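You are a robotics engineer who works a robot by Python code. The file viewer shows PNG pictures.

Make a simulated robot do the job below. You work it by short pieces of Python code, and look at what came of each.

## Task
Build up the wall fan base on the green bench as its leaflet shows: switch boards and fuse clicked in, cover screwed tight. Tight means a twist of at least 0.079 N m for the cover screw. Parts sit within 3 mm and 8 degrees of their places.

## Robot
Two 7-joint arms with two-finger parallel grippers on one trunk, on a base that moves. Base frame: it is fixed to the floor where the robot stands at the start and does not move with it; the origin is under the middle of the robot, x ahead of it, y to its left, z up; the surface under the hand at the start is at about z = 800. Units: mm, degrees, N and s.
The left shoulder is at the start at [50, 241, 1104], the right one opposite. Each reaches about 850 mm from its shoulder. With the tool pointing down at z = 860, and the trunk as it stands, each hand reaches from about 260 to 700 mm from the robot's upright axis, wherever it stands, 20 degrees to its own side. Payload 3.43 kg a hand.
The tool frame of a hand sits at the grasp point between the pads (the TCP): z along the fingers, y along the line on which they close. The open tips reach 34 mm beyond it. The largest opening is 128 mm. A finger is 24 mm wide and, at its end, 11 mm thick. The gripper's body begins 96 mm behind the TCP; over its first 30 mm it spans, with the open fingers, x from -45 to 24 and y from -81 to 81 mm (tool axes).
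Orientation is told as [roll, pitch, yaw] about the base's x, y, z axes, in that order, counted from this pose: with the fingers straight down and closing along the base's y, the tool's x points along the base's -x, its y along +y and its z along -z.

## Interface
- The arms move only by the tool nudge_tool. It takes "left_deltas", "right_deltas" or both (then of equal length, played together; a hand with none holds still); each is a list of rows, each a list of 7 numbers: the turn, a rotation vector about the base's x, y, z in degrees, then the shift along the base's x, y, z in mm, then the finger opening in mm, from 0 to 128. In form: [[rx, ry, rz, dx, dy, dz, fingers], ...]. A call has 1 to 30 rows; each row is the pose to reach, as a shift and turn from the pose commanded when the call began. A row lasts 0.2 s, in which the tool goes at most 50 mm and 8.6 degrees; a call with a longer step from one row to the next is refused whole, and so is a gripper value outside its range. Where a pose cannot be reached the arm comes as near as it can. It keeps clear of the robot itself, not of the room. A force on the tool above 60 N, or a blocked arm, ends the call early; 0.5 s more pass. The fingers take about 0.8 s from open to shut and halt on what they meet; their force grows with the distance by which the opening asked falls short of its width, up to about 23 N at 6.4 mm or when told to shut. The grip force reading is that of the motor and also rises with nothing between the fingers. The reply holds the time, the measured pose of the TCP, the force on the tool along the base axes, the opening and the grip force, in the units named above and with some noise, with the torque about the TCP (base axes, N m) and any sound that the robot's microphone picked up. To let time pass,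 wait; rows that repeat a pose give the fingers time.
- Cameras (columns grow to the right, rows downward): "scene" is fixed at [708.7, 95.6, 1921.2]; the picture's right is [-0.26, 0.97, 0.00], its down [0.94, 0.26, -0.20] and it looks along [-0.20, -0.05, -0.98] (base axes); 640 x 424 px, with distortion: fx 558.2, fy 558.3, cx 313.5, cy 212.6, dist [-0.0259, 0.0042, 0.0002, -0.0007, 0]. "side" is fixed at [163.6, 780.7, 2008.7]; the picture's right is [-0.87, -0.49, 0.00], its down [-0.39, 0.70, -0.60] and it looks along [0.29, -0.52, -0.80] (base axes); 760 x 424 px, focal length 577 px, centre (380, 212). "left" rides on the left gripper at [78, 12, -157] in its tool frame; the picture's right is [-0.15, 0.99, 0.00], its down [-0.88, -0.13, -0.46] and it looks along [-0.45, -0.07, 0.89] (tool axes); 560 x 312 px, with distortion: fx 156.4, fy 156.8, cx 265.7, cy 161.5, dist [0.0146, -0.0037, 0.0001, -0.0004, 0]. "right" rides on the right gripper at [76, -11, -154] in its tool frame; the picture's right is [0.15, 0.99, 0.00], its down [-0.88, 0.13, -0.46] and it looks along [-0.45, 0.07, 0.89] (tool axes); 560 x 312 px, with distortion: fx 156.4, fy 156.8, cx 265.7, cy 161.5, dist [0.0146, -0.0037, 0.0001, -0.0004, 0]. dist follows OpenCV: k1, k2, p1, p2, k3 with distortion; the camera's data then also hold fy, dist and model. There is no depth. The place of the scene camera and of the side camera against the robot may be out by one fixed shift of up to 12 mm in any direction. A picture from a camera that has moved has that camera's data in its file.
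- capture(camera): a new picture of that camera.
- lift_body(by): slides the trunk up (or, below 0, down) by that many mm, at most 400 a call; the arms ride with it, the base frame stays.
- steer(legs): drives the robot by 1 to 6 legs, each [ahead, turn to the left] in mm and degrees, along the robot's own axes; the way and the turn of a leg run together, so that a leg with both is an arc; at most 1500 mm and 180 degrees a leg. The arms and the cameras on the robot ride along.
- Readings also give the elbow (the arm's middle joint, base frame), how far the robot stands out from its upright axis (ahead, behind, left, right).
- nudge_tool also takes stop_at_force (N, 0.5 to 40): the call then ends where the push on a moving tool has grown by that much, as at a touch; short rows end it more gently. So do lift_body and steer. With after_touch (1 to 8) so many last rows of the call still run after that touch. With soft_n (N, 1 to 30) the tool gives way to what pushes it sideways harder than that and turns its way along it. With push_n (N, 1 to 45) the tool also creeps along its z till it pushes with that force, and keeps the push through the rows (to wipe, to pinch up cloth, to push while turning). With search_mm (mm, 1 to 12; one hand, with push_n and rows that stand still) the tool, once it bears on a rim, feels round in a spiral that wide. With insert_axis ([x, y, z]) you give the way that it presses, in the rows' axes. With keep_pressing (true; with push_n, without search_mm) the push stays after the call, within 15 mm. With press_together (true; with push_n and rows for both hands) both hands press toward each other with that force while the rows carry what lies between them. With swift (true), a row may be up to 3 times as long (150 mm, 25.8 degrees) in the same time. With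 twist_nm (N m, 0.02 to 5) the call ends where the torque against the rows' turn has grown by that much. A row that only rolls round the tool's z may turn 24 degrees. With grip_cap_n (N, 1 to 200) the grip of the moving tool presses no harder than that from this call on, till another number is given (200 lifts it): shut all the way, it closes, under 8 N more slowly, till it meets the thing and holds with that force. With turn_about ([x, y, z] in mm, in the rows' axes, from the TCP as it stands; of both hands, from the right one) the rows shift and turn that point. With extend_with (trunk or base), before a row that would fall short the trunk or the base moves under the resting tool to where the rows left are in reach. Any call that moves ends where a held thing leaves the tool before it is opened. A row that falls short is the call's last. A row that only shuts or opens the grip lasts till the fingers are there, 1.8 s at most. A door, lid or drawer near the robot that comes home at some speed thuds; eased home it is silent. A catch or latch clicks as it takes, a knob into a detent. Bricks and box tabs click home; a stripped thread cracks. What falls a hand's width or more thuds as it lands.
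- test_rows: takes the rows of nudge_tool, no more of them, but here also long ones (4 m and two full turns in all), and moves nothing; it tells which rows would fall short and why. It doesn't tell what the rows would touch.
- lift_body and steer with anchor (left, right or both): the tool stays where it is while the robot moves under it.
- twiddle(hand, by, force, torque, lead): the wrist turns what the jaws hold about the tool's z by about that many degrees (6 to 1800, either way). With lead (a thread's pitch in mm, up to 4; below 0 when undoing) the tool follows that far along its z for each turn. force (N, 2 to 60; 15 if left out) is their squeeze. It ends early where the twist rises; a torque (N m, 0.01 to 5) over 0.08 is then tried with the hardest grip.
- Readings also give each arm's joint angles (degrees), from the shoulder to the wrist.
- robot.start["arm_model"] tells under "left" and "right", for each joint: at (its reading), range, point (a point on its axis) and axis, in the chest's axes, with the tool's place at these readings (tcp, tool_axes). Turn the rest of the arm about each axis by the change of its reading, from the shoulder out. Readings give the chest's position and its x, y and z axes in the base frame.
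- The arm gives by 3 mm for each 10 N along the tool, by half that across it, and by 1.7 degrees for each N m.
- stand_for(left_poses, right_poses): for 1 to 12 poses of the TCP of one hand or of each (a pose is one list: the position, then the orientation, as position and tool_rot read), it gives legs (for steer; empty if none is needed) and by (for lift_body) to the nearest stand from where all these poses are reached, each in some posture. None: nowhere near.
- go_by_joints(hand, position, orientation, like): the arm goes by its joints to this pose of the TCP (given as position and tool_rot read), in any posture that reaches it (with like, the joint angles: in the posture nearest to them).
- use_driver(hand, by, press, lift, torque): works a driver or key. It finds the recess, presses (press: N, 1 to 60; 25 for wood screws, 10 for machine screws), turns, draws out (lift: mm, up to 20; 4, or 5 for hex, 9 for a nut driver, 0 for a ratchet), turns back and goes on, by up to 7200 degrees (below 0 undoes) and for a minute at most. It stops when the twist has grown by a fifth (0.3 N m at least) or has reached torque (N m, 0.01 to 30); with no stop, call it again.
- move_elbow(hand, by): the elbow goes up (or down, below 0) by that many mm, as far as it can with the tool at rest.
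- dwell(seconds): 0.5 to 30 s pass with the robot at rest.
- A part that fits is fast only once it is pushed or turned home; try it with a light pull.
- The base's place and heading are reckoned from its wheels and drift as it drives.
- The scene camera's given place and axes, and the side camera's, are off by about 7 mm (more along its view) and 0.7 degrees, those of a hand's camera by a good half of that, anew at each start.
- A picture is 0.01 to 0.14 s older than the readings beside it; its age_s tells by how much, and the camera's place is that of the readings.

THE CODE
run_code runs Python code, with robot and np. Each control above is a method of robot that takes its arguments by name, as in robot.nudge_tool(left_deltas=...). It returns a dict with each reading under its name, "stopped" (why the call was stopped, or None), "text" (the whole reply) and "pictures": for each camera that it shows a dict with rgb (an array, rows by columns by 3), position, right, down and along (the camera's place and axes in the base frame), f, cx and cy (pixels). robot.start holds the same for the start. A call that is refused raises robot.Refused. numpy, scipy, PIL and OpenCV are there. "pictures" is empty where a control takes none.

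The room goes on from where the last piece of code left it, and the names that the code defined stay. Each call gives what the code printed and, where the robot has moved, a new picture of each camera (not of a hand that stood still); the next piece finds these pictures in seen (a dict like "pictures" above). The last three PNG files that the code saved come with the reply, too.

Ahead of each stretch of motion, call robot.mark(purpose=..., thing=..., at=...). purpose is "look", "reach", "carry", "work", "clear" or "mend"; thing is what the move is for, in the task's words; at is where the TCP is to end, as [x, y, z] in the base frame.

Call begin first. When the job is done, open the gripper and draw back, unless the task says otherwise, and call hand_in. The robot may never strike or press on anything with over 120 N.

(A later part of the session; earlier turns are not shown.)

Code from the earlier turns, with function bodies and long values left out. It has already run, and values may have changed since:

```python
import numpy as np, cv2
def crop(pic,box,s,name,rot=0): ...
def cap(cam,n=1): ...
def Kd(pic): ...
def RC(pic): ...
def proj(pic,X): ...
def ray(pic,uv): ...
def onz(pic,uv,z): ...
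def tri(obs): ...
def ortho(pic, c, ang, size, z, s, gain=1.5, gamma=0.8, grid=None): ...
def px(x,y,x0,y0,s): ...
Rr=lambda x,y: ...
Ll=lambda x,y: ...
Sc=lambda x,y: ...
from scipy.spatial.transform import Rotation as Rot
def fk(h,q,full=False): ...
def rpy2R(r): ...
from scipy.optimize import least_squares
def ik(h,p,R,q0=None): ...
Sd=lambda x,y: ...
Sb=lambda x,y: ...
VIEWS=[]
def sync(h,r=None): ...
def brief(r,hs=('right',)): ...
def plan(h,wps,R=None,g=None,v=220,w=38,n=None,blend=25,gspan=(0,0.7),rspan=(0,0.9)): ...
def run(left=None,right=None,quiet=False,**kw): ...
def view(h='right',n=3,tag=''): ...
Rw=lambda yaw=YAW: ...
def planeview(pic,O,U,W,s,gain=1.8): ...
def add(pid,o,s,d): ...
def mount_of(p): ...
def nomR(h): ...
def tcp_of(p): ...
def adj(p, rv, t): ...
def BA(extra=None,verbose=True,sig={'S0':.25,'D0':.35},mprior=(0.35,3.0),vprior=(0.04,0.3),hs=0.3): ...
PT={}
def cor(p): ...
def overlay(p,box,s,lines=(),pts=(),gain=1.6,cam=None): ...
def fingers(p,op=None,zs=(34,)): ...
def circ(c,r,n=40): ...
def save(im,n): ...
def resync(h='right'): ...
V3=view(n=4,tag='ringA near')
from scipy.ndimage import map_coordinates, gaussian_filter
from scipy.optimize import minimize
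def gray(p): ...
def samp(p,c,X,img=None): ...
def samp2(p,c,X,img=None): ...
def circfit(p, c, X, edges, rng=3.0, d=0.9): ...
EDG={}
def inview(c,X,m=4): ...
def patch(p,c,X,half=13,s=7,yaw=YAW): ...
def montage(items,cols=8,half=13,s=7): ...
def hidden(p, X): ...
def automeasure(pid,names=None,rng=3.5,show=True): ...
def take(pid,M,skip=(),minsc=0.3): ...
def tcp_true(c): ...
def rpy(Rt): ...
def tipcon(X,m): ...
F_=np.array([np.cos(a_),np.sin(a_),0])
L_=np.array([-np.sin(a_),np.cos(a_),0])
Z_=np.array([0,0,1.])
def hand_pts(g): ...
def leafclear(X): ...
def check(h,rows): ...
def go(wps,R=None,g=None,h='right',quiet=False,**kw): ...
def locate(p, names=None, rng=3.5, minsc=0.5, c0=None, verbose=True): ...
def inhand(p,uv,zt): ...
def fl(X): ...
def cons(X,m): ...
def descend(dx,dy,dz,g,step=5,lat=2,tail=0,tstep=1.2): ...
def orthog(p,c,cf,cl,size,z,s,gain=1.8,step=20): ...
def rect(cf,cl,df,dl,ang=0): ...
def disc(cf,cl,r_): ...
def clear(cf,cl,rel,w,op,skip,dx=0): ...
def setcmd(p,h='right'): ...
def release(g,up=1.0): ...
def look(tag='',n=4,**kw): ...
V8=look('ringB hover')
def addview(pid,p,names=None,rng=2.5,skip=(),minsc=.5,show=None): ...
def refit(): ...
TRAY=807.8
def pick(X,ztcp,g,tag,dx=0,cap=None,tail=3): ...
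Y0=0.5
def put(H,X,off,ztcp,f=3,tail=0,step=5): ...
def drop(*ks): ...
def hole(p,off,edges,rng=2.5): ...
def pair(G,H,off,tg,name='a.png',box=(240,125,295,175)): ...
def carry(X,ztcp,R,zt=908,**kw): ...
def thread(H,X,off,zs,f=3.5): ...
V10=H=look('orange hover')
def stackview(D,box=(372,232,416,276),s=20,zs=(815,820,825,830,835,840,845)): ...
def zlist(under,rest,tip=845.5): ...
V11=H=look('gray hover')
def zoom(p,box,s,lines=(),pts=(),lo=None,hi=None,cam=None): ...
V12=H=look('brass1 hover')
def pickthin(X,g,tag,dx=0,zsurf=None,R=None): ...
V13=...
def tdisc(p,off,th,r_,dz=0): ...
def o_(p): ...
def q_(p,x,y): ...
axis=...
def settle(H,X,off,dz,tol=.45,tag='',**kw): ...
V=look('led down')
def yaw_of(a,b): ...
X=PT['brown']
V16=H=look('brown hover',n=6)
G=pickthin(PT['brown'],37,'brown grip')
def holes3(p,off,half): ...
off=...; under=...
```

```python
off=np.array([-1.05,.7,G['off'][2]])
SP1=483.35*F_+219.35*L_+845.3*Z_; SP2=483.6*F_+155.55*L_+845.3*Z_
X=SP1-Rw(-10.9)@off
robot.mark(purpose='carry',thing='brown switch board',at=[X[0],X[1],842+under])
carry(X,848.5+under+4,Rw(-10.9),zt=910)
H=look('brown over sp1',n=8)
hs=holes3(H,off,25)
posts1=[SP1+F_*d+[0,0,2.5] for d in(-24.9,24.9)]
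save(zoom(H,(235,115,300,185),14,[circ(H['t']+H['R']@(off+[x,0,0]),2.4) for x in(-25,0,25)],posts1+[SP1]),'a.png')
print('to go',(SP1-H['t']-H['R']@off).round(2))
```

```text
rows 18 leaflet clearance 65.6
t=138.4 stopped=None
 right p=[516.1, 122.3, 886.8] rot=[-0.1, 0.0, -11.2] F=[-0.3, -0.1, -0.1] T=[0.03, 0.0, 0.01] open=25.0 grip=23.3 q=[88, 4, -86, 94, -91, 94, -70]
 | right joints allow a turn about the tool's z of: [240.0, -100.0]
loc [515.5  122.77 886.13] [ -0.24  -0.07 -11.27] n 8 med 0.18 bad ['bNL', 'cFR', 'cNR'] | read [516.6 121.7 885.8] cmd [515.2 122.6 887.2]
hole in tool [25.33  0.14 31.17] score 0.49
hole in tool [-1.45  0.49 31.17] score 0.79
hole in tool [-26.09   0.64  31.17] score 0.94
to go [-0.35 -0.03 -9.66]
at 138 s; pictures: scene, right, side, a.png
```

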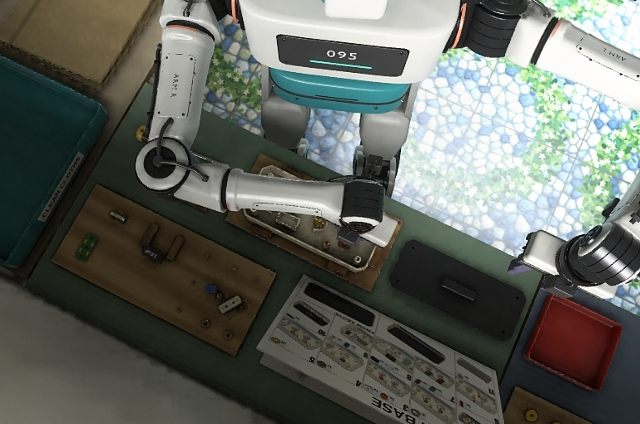

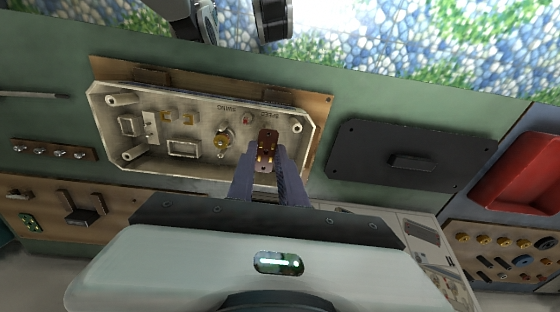

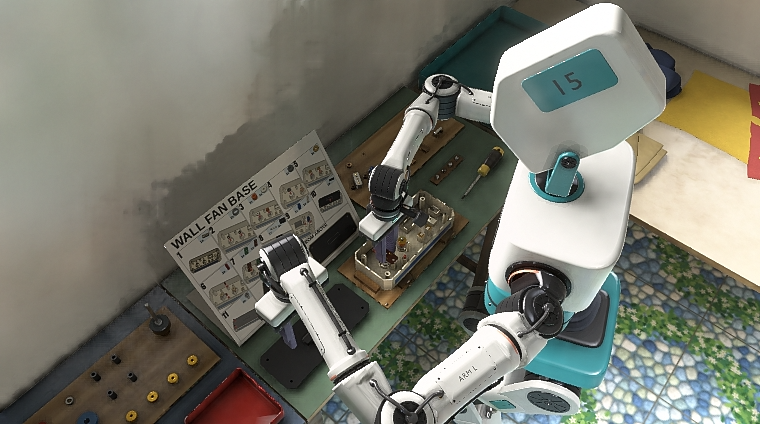

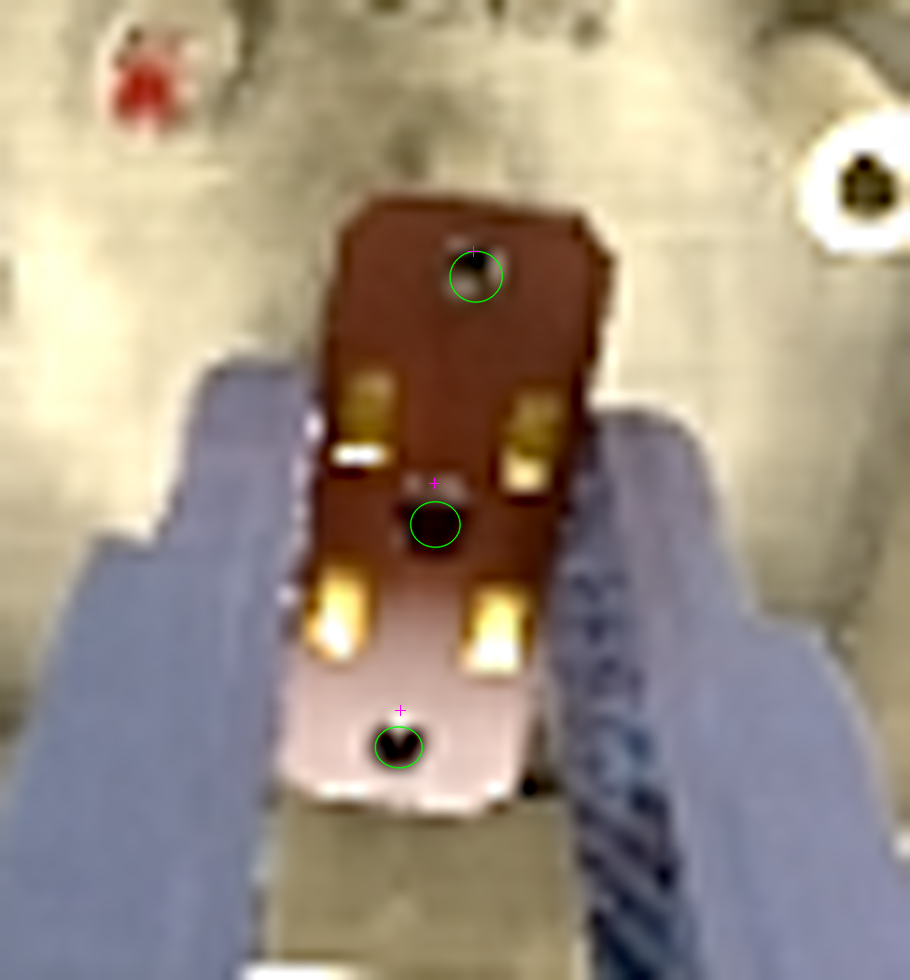

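```python
def resid(p,show=None):
    its=[]
    for k,u in p['obs'].items():
        X=onz(p['cam'],u,PT[k][2]); print(k,(fl(X)-fl(PT[k]))[:2].round(2),end='; '); its.append((k,p,p['cam'],PT[k],[e[0] for e in EDG[k]]))
    print()
    if show: save(montage(its),show)
resid(H,'a.png')
for p in VIEWS:
    if p.get('tag') in('white over sp1','gray over sp1','brass1 over sp1','brass2 over sp2','led over hF'):
        locate(p); resid(p)
```

```text
bFR [ 0.42 -0.33]; bNL [ 0.14 -0.88]; bNR [ 0.46 -0.05]; green [-0.94 -0.15]; greenN [ 0.16 -0.04]; greenF [-0.62  0.43]; cFR [-1.02 -0.35]; cNR [-1.22 -0.33]; 
loc [515.2  122.37 888.09] [ 2.000e-02 -1.000e-02 -1.132e+01] n 8 med 0.03 bad [] | read [514.1 123.1 888. ] cmd [516.  122.7 888. ]
bFR [ 0.27 -0.08]; bNL [-0.2   0.07]; bNR [0.04 0.02]; green [-0.34  0.11]; greenN [ 0.27 -0.16]; greenF [-0.3   0.11]; cFR [ 0.01 -0.11]; cNR [ 0.01 -0.01]; 
loc [516.64 122.78 888.47] [  0.3    0.02 -11.16] n 8 med 0.1 bad [] | read [517.3 122.1 888.7] cmd [517.1 122.6 889.5]
bFR [ 0.01 -0.15]; bNL [ 0.02 -0.14]; bNR [0.1  0.12]; green [-0.12  0.14]; greenN [ 0.53 -0.28]; greenF [-0.53  0.04]; cFR [-0.04  0.34]; cNR [-0.13 -0.05]; 
loc [514.9  123.6  886.34] [ -0.14  -0.21 -11.12] n 8 med 0.07 bad [] | read [515.1 123.4 886.8] cmd [514.3 123.1 887.1]
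bFR [ 0.06 -0.33]; bNL [ 0.55 -0.27]; bNR [-0.11  0.1 ]; green [ 0.36 -0.22]; greenN [-0.24  0.2 ]; greenF [0.23 0.03]; cFR [-0.29  0.18]; cNR [0.01 0.02]; 
loc [504.83  61.29 886.21] [ -0.16  -0.1  -11.14] n 9 med 0.09 bad [] | read [504.8  61.3 885.9] cmd [504.4  60.1 886.7]
bFR [-0.16 -0.14]; bFL [ 0.11 -0.1 ]; bNL [ 0.09 -0.23]; bNR [0.16 0.06]; green [ 0.49 -0.23]; greenN [-0.13 -0.05]; greenF [-0.65  0.46]; cFR [-0.15  0.42]; cNR [-0.15  0.25]; 
loc [545.91  85.47 884.31] [  0.13  -0.08 -10.99] n 8 med 0.09 bad [] | read [546.4  84.7 884.6] cmd [544.3  85.1 884.4]
bFR [ 0.05 -0.14]; bFL [0.32 0.01]; bNL [ 0.11 -0.21]; bNR [0.01 0.13]; green [-0.13 -0.24]; greenN [-0.14  0.17]; cFR [-0.51 -0.09]; cNR [-0.64 -0.03];
at 138 s; pictures: a.png
```

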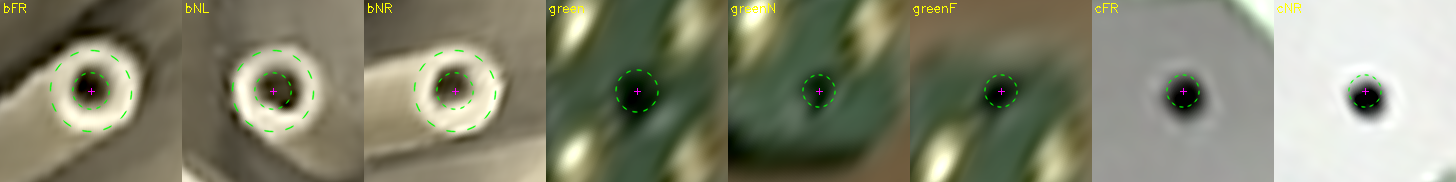

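```python
def match(pr,p,X,half=9,rng=3,cr=None,c=None,X2=None):
    cr=cr or pr['cam']; c=c or p['cam']; X2=X if X2 is None else X2
    g=np.arange(-half,half+.01,.8); U,W=np.meshgrid(g,g); Pn=U[...,None]*F_+W[...,None]*L_
    wt=np.exp(-(U**2+W**2)/(2*(half*.7)**2))
    def nrm(a):
        a=a-gaussian_filter(a,4,mode='nearest'); a=(a-(a*wt).sum()/wt.sum())*wt; return a/np.sqrt((a*a).sum()+1e-9)
    A=nrm(samp2(pr,cr,X+Pn))
    sc=lambda o:(A*nrm(samp2(p,c,X2+Pn+o[0]*F_+o[1]*L_))).sum()
    G_=[(a,b) for a in np.arange(-rng,rng+.1,1) for b in np.arange(-rng,rng+.1,1)]; o=np.array(G_[int(np.argmax([sc(o) for o in G_]))])
    s=minimize(lambda o:-sc(o),o,method='Nelder-Mead',options=dict(xatol=.02,fatol=1e-5,initial_simplex=o+np.array([[0,0],[.4,0],[0,.4]])))
    return s.x,-s.fun
def FL(f,l,z): return f*F_+l*L_+z*Z_
def vtag(t): return [p for p in VIEWS if p.get('tag')==t and 'cam' in p][-1]
ref=vtag('brass1 over sp1')
feat=dict(bFR=PT['bFR'],bNL=PT['bNL'],bNR=PT['bNR'],capNR=PT['capNR'],capFL=FL(520,117,829),capNL=FL(496,117,829),capFR=FL(520,74,829),pad=PT['padFL'],padN=FL(460,52,825),blu=FL(473,22,831),clipL=FL(458,113,835),clipR=FL(458,84,835),swing=FL(444,157,813),rimNL=FL(432,262,853),rimFR=FL(535,22,853),cFR=PT['cFR'],cNR=PT['cNR'],jigNL=PT['jigNL'],s1=PT['s1'],s3=PT['s3'],green=PT['green'],drvtip=FL(459,-72,810))
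for k,X in feat.items():
    o,s=match(ref,H,X); print(k,fl(X).round(0),o.round(2),round(s,2))
```

```text
bFR [521.  28. 849.] [ 0.56 -0.09] 0.98
bNL [447. 256. 849.] [-0.4  -0.67] 0.97
bNR [447.  28. 849.] [ 0.55 -0.28] 0.98
capNR [496.  74. 829.] [-0.07 -0.18] 0.96
capFL [520. 117. 829.] [ 0.17 -0.35] 0.93
capNL [496. 117. 829.] [ 0.32 -0.05] 0.98
capFR [520.  74. 829.] [ 0.31 -0.33] 0.97
pad [508.  59. 825.] [0.4  0.13] 0.96
padN [460.  52. 825.] [ 0.4  -0.16] 0.99
blu [473.  22. 831.] [ 0.55 -0.36] 0.9
clipL [458. 113. 835.] [ 0.19 -0.31] 0.91
clipR [458.  84. 835.] [ 0.53 -0.27] 0.91
swing [444. 157. 813.] [ 0.17 -1.05] 0.86
rimNL [432. 262. 853.] [-0.25 -0.6 ] 0.99
rimFR [535.  22. 853.] [0.31 0.  ] 0.97
cFR [520. 346. 814.] [-0.72 -0.46] 1.0
cNR [447. 346. 814.] [-1.16 -0.4 ] 0.99
jigNL [410. 300. 807.] [-0.73 -0.41] 0.99
s1 [554. -83. 814.] [-0.57  0.06] 0.78
s3 [ 554. -143.  814.] [-0.52  0.14] 0.99
green [ 737. -246.  811.] [-1.23  0.34] 0.96
drvtip [459. -72. 810.] [-0.4   0.16] 0.97
at 138 s; pictures: none, as the robot has not moved
```

```python
BOXF=dict(bFR=PT['bFR'],bFL=PT['bFL'],bNL=PT['bNL'],bNR=PT['bNR'],capNR=FL(496,74,829),capFL=FL(520,117,829),capNL=FL(496,117,829),capFR=FL(520,74,829),pad=FL(508,52,825),padN=FL(460,52,825),blu=FL(473,22,831),bluF=FL(495,22,831),clipL=FL(458,113,835),clipR=FL(458,84,835),rimNL=FL(432,262,853),rimFR=FL(535,22,853),rimFL=FL(535,262,853),rimNR=FL(432,22,853))
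BREF=[vtag(t) for t in('white over sp1','gray over sp1','brass1 over sp1','brass1 down','white down','gray down','brass2 over sp2','orange over sp2','orange down','ringB down','ringB over sp2')]
for p in BREF: locate(p,names=['bFR','bFL','bNL','bNR','hF','hN','cFR','cNR','green','greenN','greenF','brown','brownN','brownF'],verbose=False)
def locate_box(p,verbose=True,nref=2):
    base=cor(p); c=base
    for it in range(2):
        obs=[]
        for k in('bFR','bFL','bNL','bNR'):
            if k in BOXF and inview(c,PT[k],6) and not hidden(p,PT[k]):
                X,sc=circfit(p,c,PT[k],EDG[k],4 if it==0 else 1)
                if sc>.5: obs.append((k,PT[k],proj(c,X),.13))
        if it==1:
            refs=sorted(BREF,key=lambda q:np.linalg.norm(q['cam']['position']-c['position']))[:nref]
            for q in refs:
                dist=np.linalg.norm(q['cam']['position']-c['position'])
                for k,X in BOXF.items():
                    if not(inview(c,X,10) and inview(q['cam'],X,10)): continue
                    if any(hidden(w,X+d*L_) for w in(p,q) for d in(-8,8)): continue
                    o,s=match(q,p,X,rng=1,c=c)
                    if s>.85: obs.append((k+'*',X,proj(c,X+o[0]*F_+o[1]*L_),.2+dist*.004))
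        X=np.array([o[1] for o in obs]);U=np.array([o[2] for o in obs]);S=np.array([o[3] for o in obs])[:,None]
        ez=RC(base)@Z_
        def f(x):
            e=((proj(adj(base,x[:3],x[3:]),X)-U)/S).ravel(); yw=x[:3]@ez
            return np.r_[np.sign(e)*np.sqrt(4*np.log1p(e*e/2)),(x[:3]-yw*ez)/.05,yw/.4,(x[3:]-(x[3:]@ez)*ez)/2.5,x[3:]@ez/.8]
        s=least_squares(f,np.zeros(6),loss='soft_l1',f_scale=50); s=least_squares(f,s.x); c=adj(base,s.x[:3],s.x[3:])
    e=proj(c,X)-U; p['cam']=c; t,R=tcp_true(c); p['t']=t;p['R']=R
    if verbose: print('locB',fl(t).round(2),rpy(R).round(2),'n',len(obs),'med',np.median(np.abs(e)).round(2),'bad',[o[0] for o,ee in zip(obs,e) if np.abs(ee).max()>.5],'| read',fl(tcp_of(p)[0]).round(1),'cmd',fl(p['cmd']).round(1))
    return t,R
def lookb(tag='',n=4):
    p=view(n=n,tag=tag); locate_box(p); setcmd(p); return p
print(fl(H['t'])); locate_box(H); setcmd(H)
print('to go',fl(SP1-H['t']-H['R']@off).round(2))
```

```text
[482.60145925 218.87919989 886.12962493]
locB [482.32 219.4  886.74] [ -0.19   0.   -11.32] n 34 med 0.1 bad [] | read [483.9 218.  885.8] cmd [482.3 218.6 887.2]
to go [ -0.02  -0.64 -10.26]
at 138 s; pictures: none, as the robot has not moved
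```

```python
off=np.array([-.95,.65,off[2]])
def lower(H,X,off,zs,yaw=None,f=4,k=1):
    Rn=H['R'] if yaw is None else Rot.from_euler('z',yaw-rpy(H['R'])[2],degrees=True).as_matrix()@H['R']
    rz=0 if yaw is None else yaw-rpy(H['R'])[2]
    d=(np.array(X)-H['t']-Rn@off)*k; print('corr',fl(d)[:2].round(2),round(rz,2))
    return run(right=[[0,0,rz,d[0],d[1],z-H['t'][2],0] for z in zs],stop_at_force=f)
r=lower(H,SP1,off,[under+z for z in(851,850,849,848,847,846,845,844,843,842,841,840)],yaw=-10.9,f=5)
V=lookb('brown down',n=6); print('underside',V['t'][2]-under,(V['R'].T@(SP1-V['t'])).round(2))
save(zoom(V,(235,115,300,185),14,[circ(V['t']+V['R']@(off+[x,0,0]),2.4) for x in(-25,0,25)],posts1+[SP1]),'a.png')
```

```text
corr [ 0.09 -0.59] 0.42
t=141.4 stopped=stopped in row 12 (right hand): the force on the tool changed by as much as was asked; the commanded pose now lies on the row's line, as far along as the tool got
 right p=[516.2, 121.3, 876.9] rot=[-0.1, 0.1, -10.7] F=[-0.6, 1.8, -0.5] T=[0.06, -0.06, 0.01] open=25.0 grip=22.7 q=[88, 4, -87, 94, -92, 93, -71]
 | right joints allow a turn about the tool's z of: [240.0, -100.0] | heard: snap | stopped in row 12 (right hand): the force on the tool changed by as much as was asked; the commanded pose now lies on the row's line, as far along as the tool got
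locB [482.68 219.04 876.71] [ -0.13   0.   -10.9 ] n 32 med 0.08 bad ['pad*'] | read [482.3 217.4 876.2] cmd [483.6 217.6 876.9]
underside 842.054562513517 [-0.67  0.38 31.41]
at 141 s; pictures: scene, right, side, a.png
```

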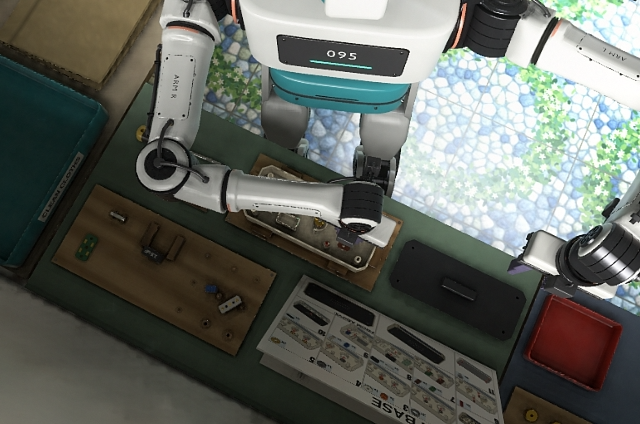

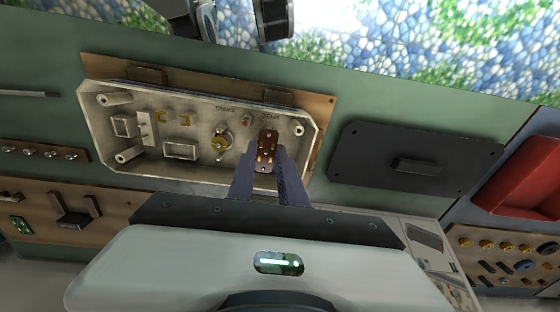

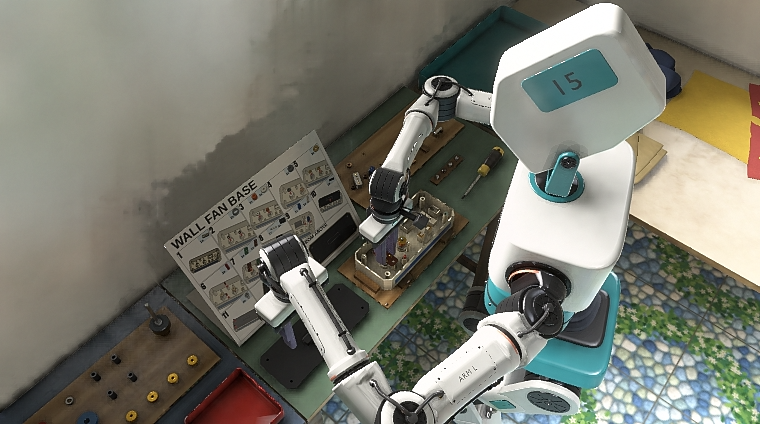

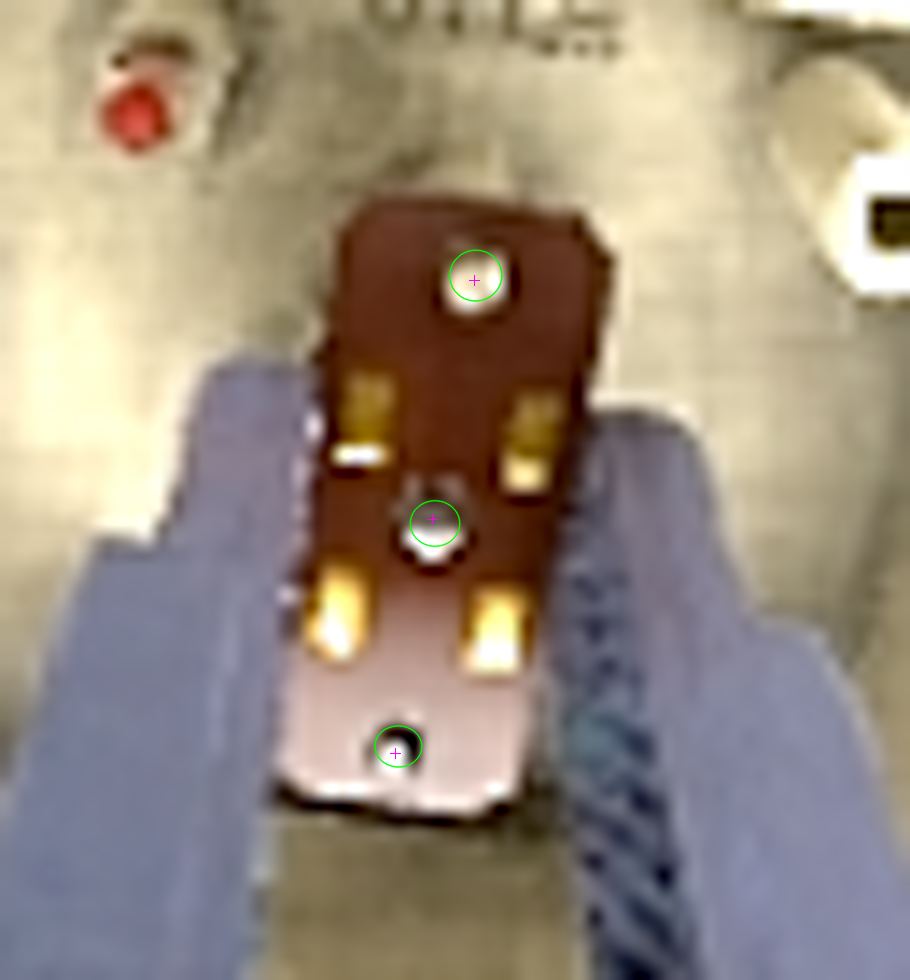

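```python
def press_pull(down=3.0,up=1.0):
    r=run(right=[[0,0,0,0,0,-down/2,0],[0,0,0,0,0,-down,0],[0,0,0,0,0,-down,0],[0,0,0,0,0,-down,0]])
    r=run(right=[[0,0,0,0,0,down/2,0],[0,0,0,0,0,down,0],[0,0,0,0,0,down+up,0],[0,0,0,0,0,down+up,0],[0,0,0,0,0,down+up,0],[0,0,0,0,0,down+up,0]])
    return r
robot.mark(purpose='work',thing='brown switch board',at=V['t'].round().tolist())
press_pull(3,1.0)
V2_=lookb('brown pulled'); print('underside',V2_['t'][2]-under)
```

```text
t=142.2 stopped=None
 right p=[516.2, 121.4, 876.8] rot=[-0.1, 0.0, -10.7] F=[-1.1, -1.0, 5.0] T=[0.02, -0.02, 0.03] open=25.0 grip=22.4 q=[88, 4, -87, 94, -92, 93, -71]
 | left_mean force: [-0.13, -0.22, -0.19] | right_mean force: [-0.93, -1.02, 4.46] | right joints allow a turn about the tool's z of: [240.0, -100.0]
t=143.5 stopped=None
 right p=[518.2, 120.8, 878.0] rot=[0.3, 0.0, -10.7] F=[-1.6, 2.2, -2.0] T=[0.23, -0.01, 0.03] open=25.0 grip=23.0 q=[88, 4, -87, 94, -92, 93, -71]
 | left_mean force: [-0.07, -0.1, 0.07] | right_mean force: [-0.83, 2.02, -2.41] | right joints allow a turn about the tool's z of: [240.0, -100.0]
locB [482.5  218.64 877.64] [  0.19   0.1  -10.81] n 35 med 0.11 bad ['rimFR*', 'rimFR*'] | read [483.8 217.5 877.7] cmd [482.7 219.  877.7]
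underside 842.9852188348842
at 144 s; pictures: scene, side
```

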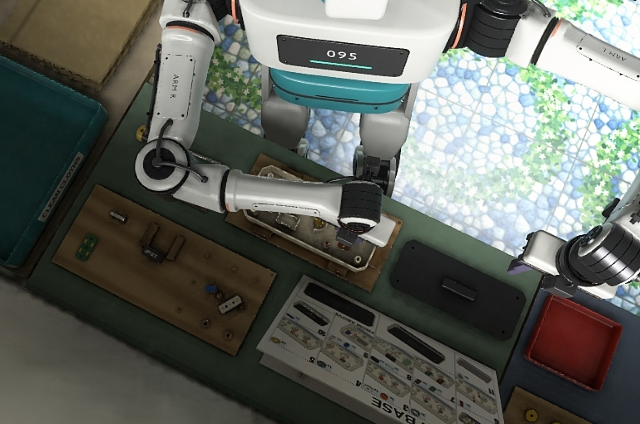

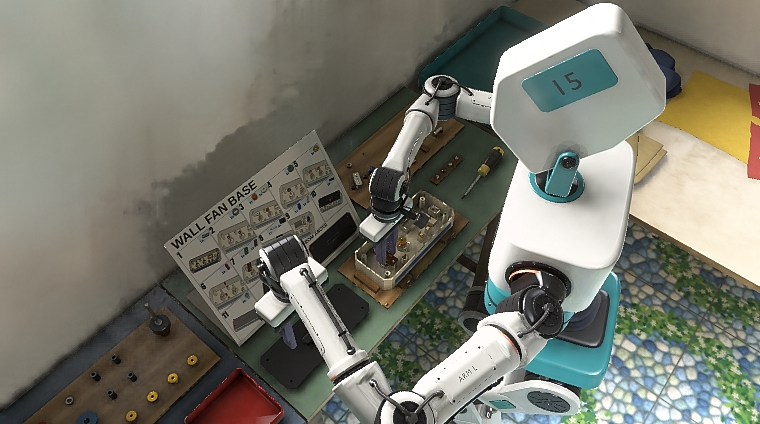

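```python
robot.mark(purpose='clear',thing='brown switch board',at=[516,122,905])
run(right=[[0,0,0,0,0,-1,0],[0,0,0,0,0,-1,30],[0,0,0,0,0,-1,36],[0,0,0,0,0,-1,36]],quiet=True)
X=PT['green']
robot.mark(purpose='reach',thing='green switch board',at=[X[0],X[1],842])
carry(X,860,Rw(yaw_of('greenN','greenF')),g=37)
H=look('green hover',n=6)
save(zoom(H,(215,60,345,190),9,fingers(H),[PT[k] for k in('greenN','green','greenF')]),'a.png')
```

```text
rows 19 leaflet clearance 60.3
t=149.3 stopped=None
 right p=[677.2, -383.8, 860.9] rot=[-0.3, -0.1, -11.1] F=[-0.4, -0.1, 0.3] T=[0.02, 0.01, 0.0] open=35.9 grip=0.1 q=[81, 70, -81, 86, -93, 90, -145]
 | right joints allow a turn about the tool's z of: [310.0, -20.0]
loc [ 677.61 -382.23  860.59] [ -0.22  -0.12 -11.11] n 6 med 0.07 bad [] | read [ 677.4 -382.   860.9] cmd [ 676.9 -382.1  860. ]
at 149 s; pictures: scene, right, side, a.png
```

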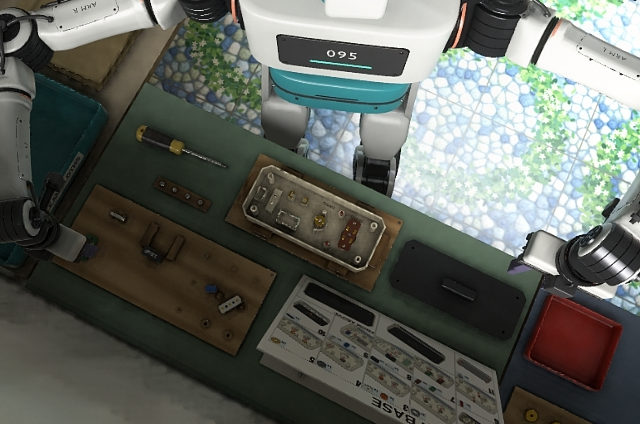

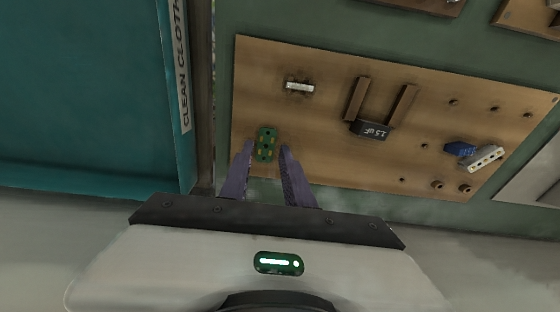

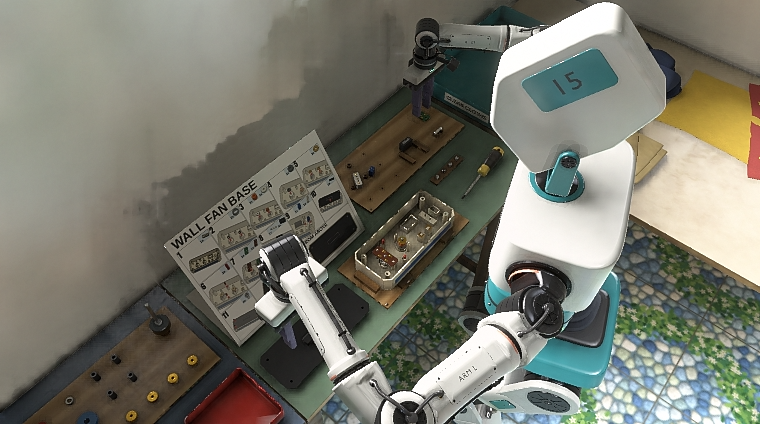

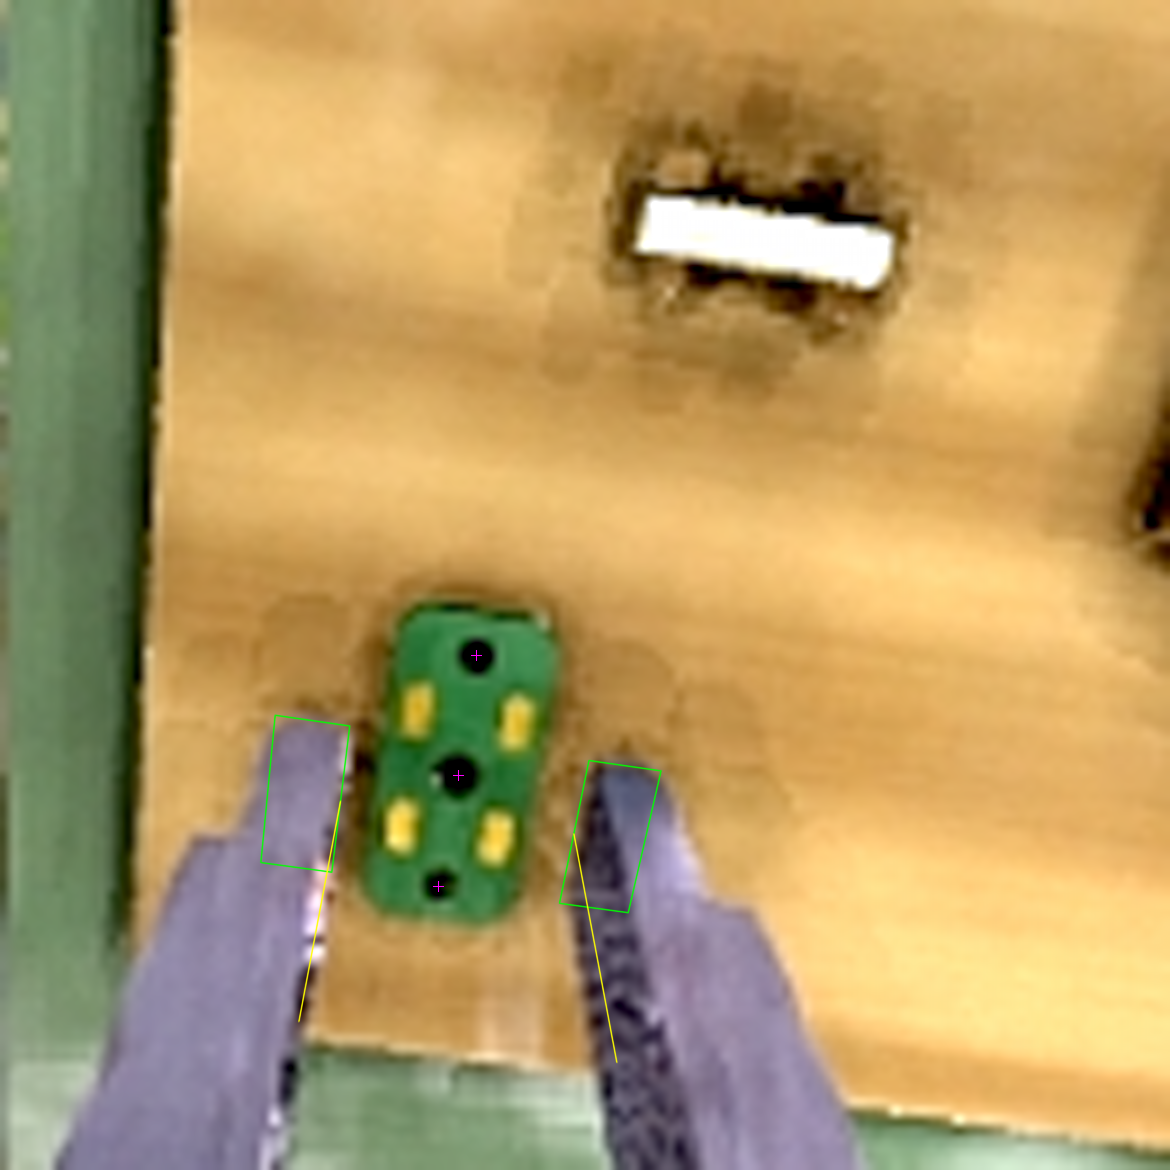

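```python
drop('green','greenN','greenF','bFR','bFL','bNL','bNR')
G=pickthin(PT['green'],37,'green grip')
if G is not None and 22<G['open']<29:
    under=34.6; off=np.array([G['off'][0],.65,31.3]); hs=holes3(G,off,20)
    X=SP2-Rw(-10.9)@off
    robot.mark(purpose='carry',thing='green switch board',at=[X[0],X[1],842+under])
    carry(X,848.5+under+4,Rw(-10.9),zt=910)
    H=lookb('green over sp2',n=8)
    hs2=holes3(H,off,20)
    posts2=[SP2+F_*d+[0,0,2.5] for d in(-20,20)]
    bx=(240,120,295,180)
    save(np.hstack([zoom(p,bx,13,[circ(p['t']+p['R']@(off+[x,0,0]),2.4) for x in(-20,0,20)],q) for p,q in((G,[]),(H,posts2+[SP2]))]),'a.png')
    print('to go',fl(SP2-H['t']-H['R']@off).round(2))
```

```text
t=151.7 stopped=stopped in row 9 (right hand): the force on the tool changed by as much as was asked; the commanded pose now lies on the row's line, as far along as the tool got
 right p=[677.6, -382.0, 842.1] rot=[-0.2, -0.1, -11.1] F=[0.9, -0.7, 0.6] T=[0.02, -0.04, -0.05] open=35.9 grip=0.0 q=[79, 70, -82, 86, -94, 88, -145]
 | right joints allow a turn about the tool's z of: [310.0, -20.0] | stopped in row 9 (right hand): the force on the tool changed by as much as was asked; the commanded pose now lies on the row's line, as far along as the tool got
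t=152.6 stopped=None
 right p=[677.6, -382.0, 842.1] rot=[-0.2, -0.1, -11.1] F=[-0.1, 0.2, 0.0] T=[0.03, -0.03, -0.03] open=24.8 grip=23.1 q=[79, 70, -82, 86, -94, 88, -145]
 | left_mean force: [-0.26, -0.07, 0.12] | right_mean force: [0.05, 0.06, 0.21] | right joints allow a turn about the tool's z of: [310.0, -20.0]
loc [ 675.89 -383.25  842.54] [ -0.17  -0.13 -11.2 ] n 2 med 0.08 bad [] | read [ 675.2 -382.6  843.8] cmd [ 677.6 -382.   842.1]
part in tool [-0.68  1.42 31.66]
hole in tool [19.66  0.62 31.3 ] score 0.93
hole in tool [-0.1  0.3 31.3] score 0.45
hole in tool [-20.06   0.46  31.3 ] score 0.9
rows 18 leaflet clearance 79.6
t=156.5 stopped=None
 right p=[505.4, 58.9, 885.7] rot=[0.3, 0.3, -11.2] F=[0.2, 1.0, 0.2] T=[-0.01, -0.04, 0.01] open=24.8 grip=23.6 q=[86, 15, -84, 108, -92, 95, -68]
 | right joints allow a turn about the tool's z of: [240.0, -100.0]
locB [482.78 155.81 885.91] [  0.27   0.16 -11.28] n 29 med 0.09 bad ['capNR*', 'capNR*', 'capFR*'] | read [484.5 154.5 886.6] cmd [482.9 154.9 887.1]
hole in tool [19.64  0.72 31.3 ] score 0.89
hole in tool [-0.63  0.39 31.3 ] score 0.69
hole in tool [-21.43   0.53  31.3 ] score 0.88
to go [ 0.23 -1.06 -9.31]
at 157 s; pictures: scene, right, side, a.png
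```

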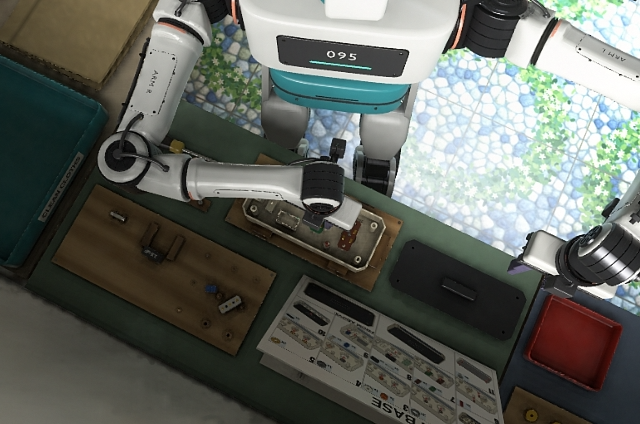

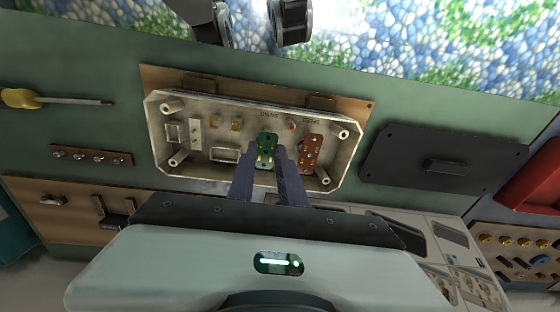

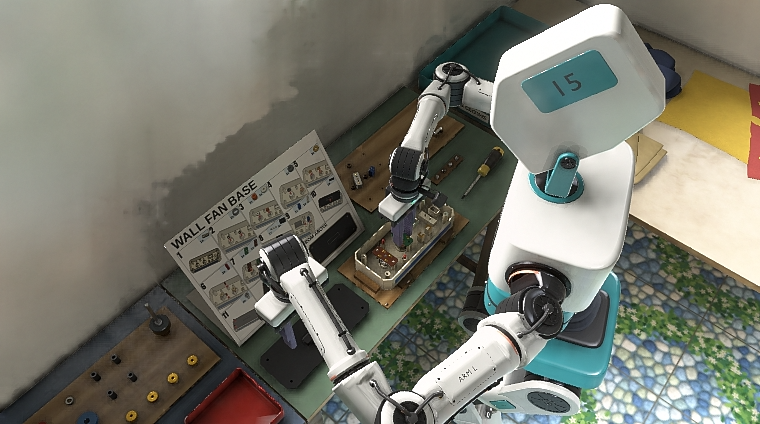

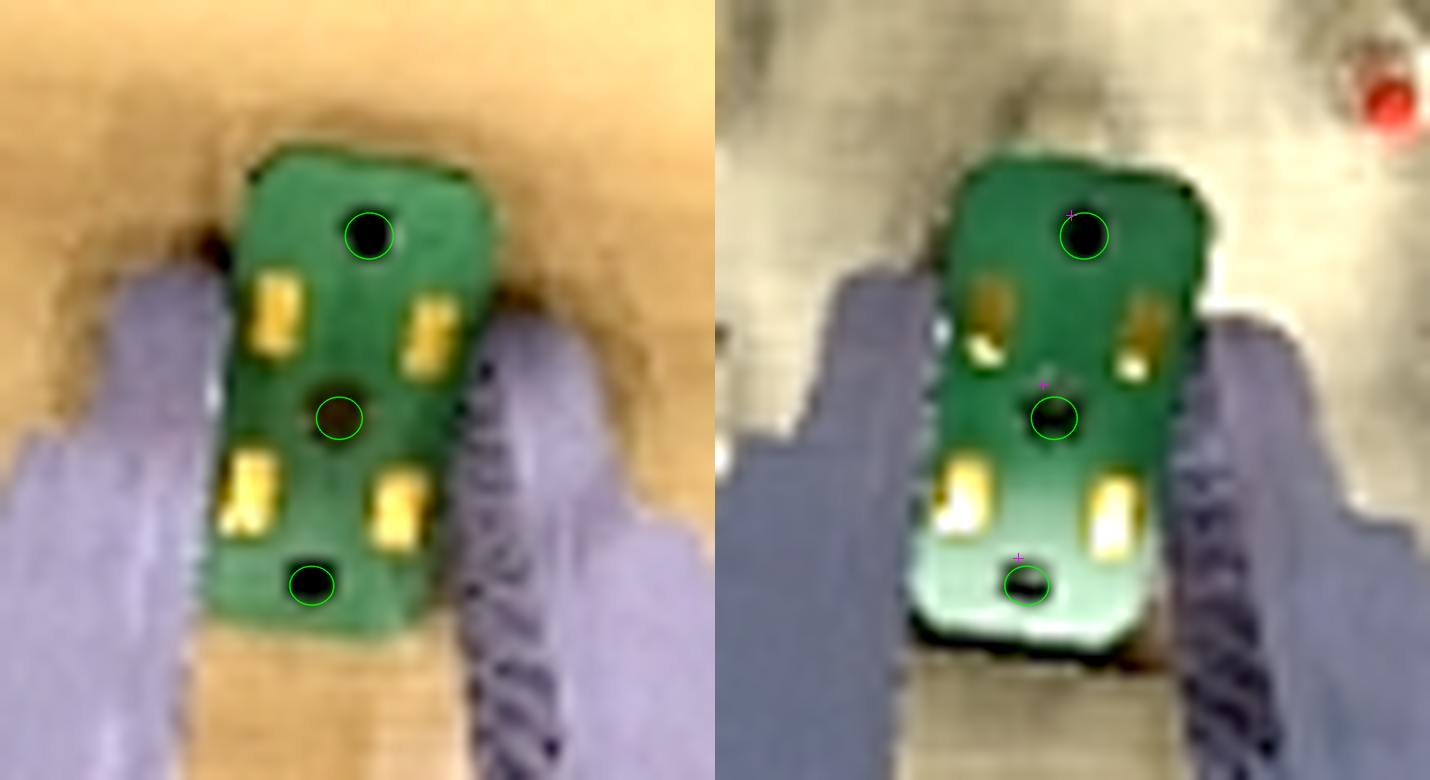

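```python
off=np.array([-.1,.42,31.3])
r=lower(H,SP2,off,[under+z for z in(851,850,849,848,847,846,845,844,843,842,841,840,839)],yaw=-10.9,f=6)
V=lookb('green down',n=6); print('underside',V['t'][2]-under,(V['R'].T@(SP2-V['t'])).round(2))
save(zoom(V,(235,115,340,185),13,[circ(V['t']+V['R']@(off+[x,0,0]),2.4) for x in(-20,0,20)],posts1+posts2+[SP2]),'a.png')
```

```text
corr [ 0.81 -0.83] 0.38
t=159.3 stopped=None
 right p=[505.2, 59.1, 877.6] rot=[0.2, 0.0, -10.7] F=[0.6, -0.5, 4.6] T=[-0.13, -0.05, 0.01] open=24.8 grip=22.7 q=[86, 15, -85, 108, -93, 95, -68]
 | right joints allow a turn about the tool's z of: [240.0, -100.0] | heard: snap
locB [483.1  154.99 876.67] [  0.14  -0.14 -10.78] n 30 med 0.11 bad ['capFR*'] | read [484.  154.6 876.9] cmd [483.6 155.  873.6]
underside 842.0740956146304 [-0.43  0.48 31.38]
at 159 s; pictures: scene, right, side, a.png
```

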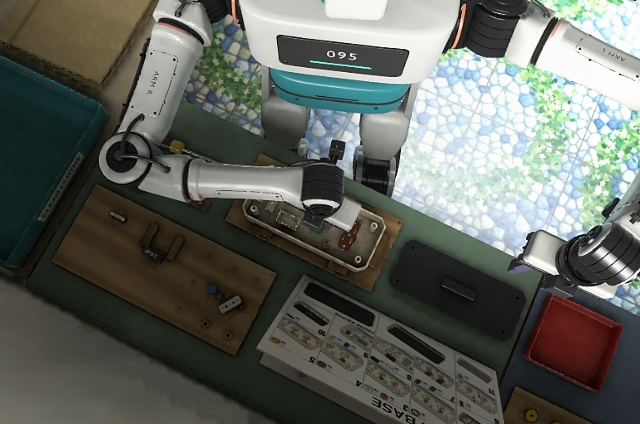

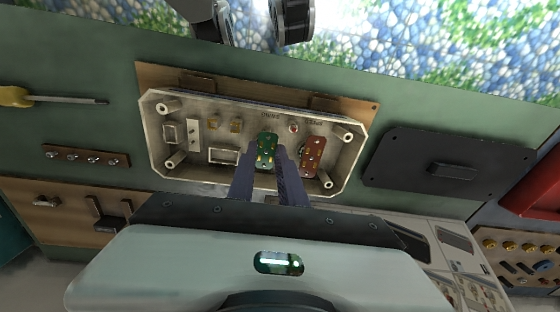

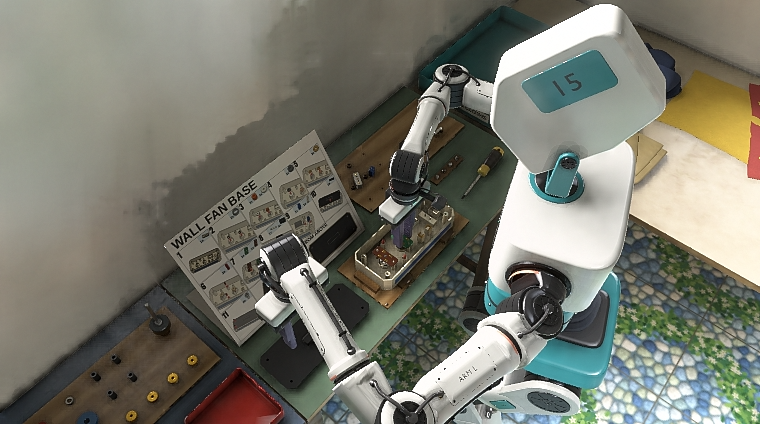

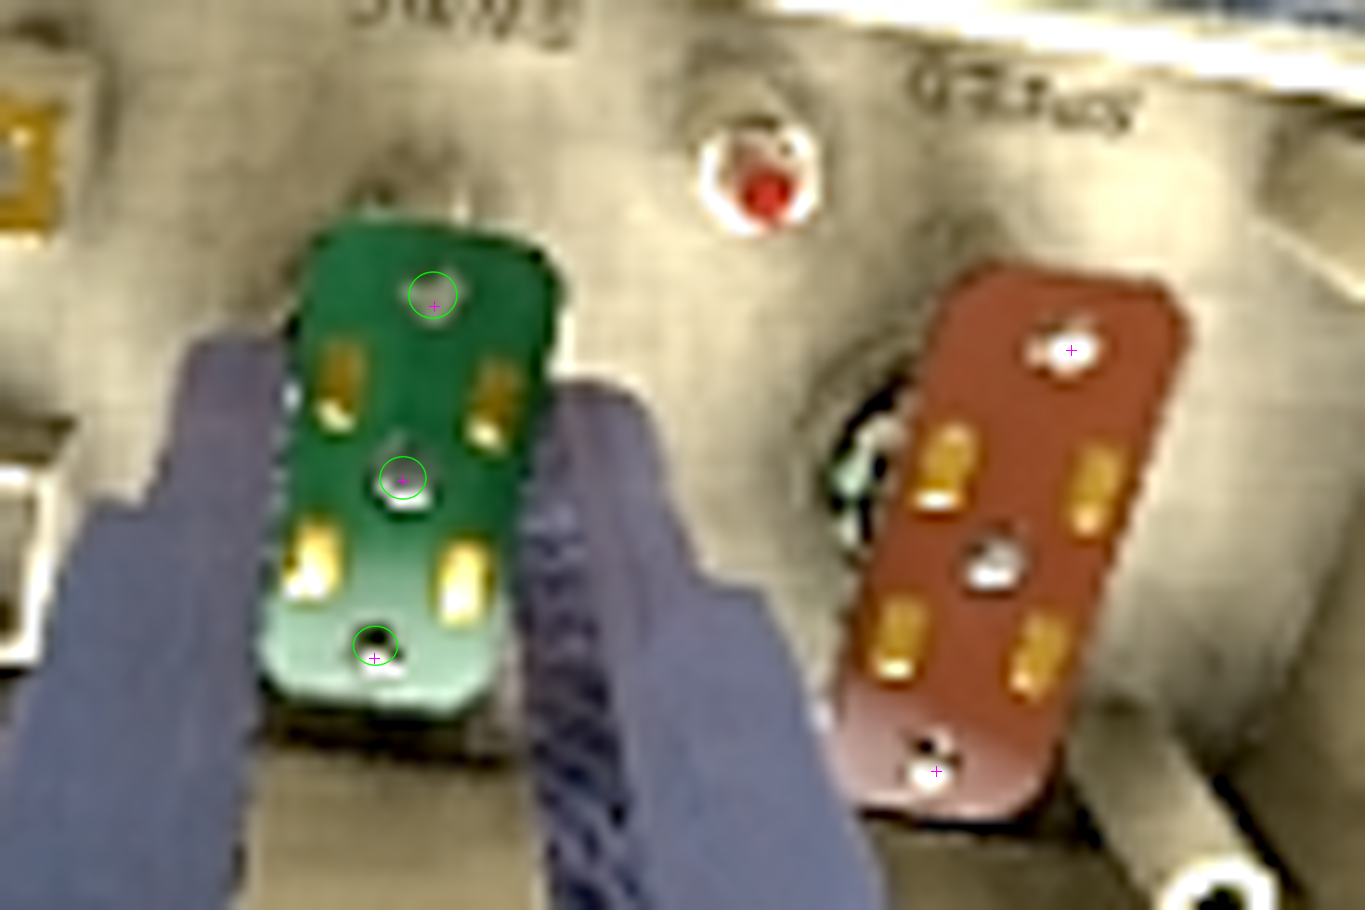

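```python
robot.mark(purpose='work',thing='green switch board',at=V['t'].round().tolist())
r=run(right=[[0,0,0,0,0,1.5,0],[0,0,0,0,0,3,0],[0,0,0,0,0,4.2,0],[0,0,0,0,0,4.2,0],[0,0,0,0,0,4.2,0],[0,0,0,0,0,4.2,0]])
def around(p,X,hw,hh,s,lines=(),pts=(),**kw):
    u=proj(p['cam'],X).astype(int); Hh,Ww=p['rgb'].shape[:2]
    x0=int(np.clip(u[0]-hw,0,Ww-2*hw)); y0=int(np.clip(u[1]-hh,0,Hh-2*hh))
    return zoom(p,(x0,y0,x0+2*hw,y0+2*hh),s,lines,pts,**kw),(x0,y0)
def grid(ps,X,hw,hh,s,cols,name,lines=(),pts=(),**kw):
    T=[around(p,X,hw,hh,s,lines,pts,**kw) for p in ps]; print([t[1] for t in T]); T=[t[0] for t in T]
    while len(T)%cols: T.append(T[0]*0)
    save(np.vstack([np.hstack(T[i:i+cols]) for i in range(0,len(T),cols)]),name)
grid([V10,V12,vtag('green hover'),vtag('brown hover'),V13,V8],FL(654,-219,818),26,20,10,3,'a.png',lo=0,hi=200)
grid([V11,V3,V8,vtag('led down'),vtag('ringB down'),vtag('white down')],FL(458.5,98,832),26,22,10,3,'b.png',lo=20,hi=240)
```

```text
t=160.6 stopped=None
 right p=[505.7, 59.1, 878.0] rot=[0.2, 0.3, -10.8] F=[-1.5, -0.8, -1.4] T=[-0.08, 0.09, -0.01] open=24.8 grip=23.1 q=[86, 15, -85, 108, -92, 95, -69]
 | left_mean force: [-0.24, 0.15, 0.02] | right_mean force: [-1.61, -0.01, -1.95] | right joints allow a turn about the tool's z of: [240.0, -100.0]
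[(64, 16), (181, 34), (272, 65), (220, 74), (274, 136), (184, 0)]
[(454, 102), (401, 0), (452, 128), (174, 125), (195, 106), (143, 97)]
at 161 s; pictures: scene, side, a.png, b.png
```

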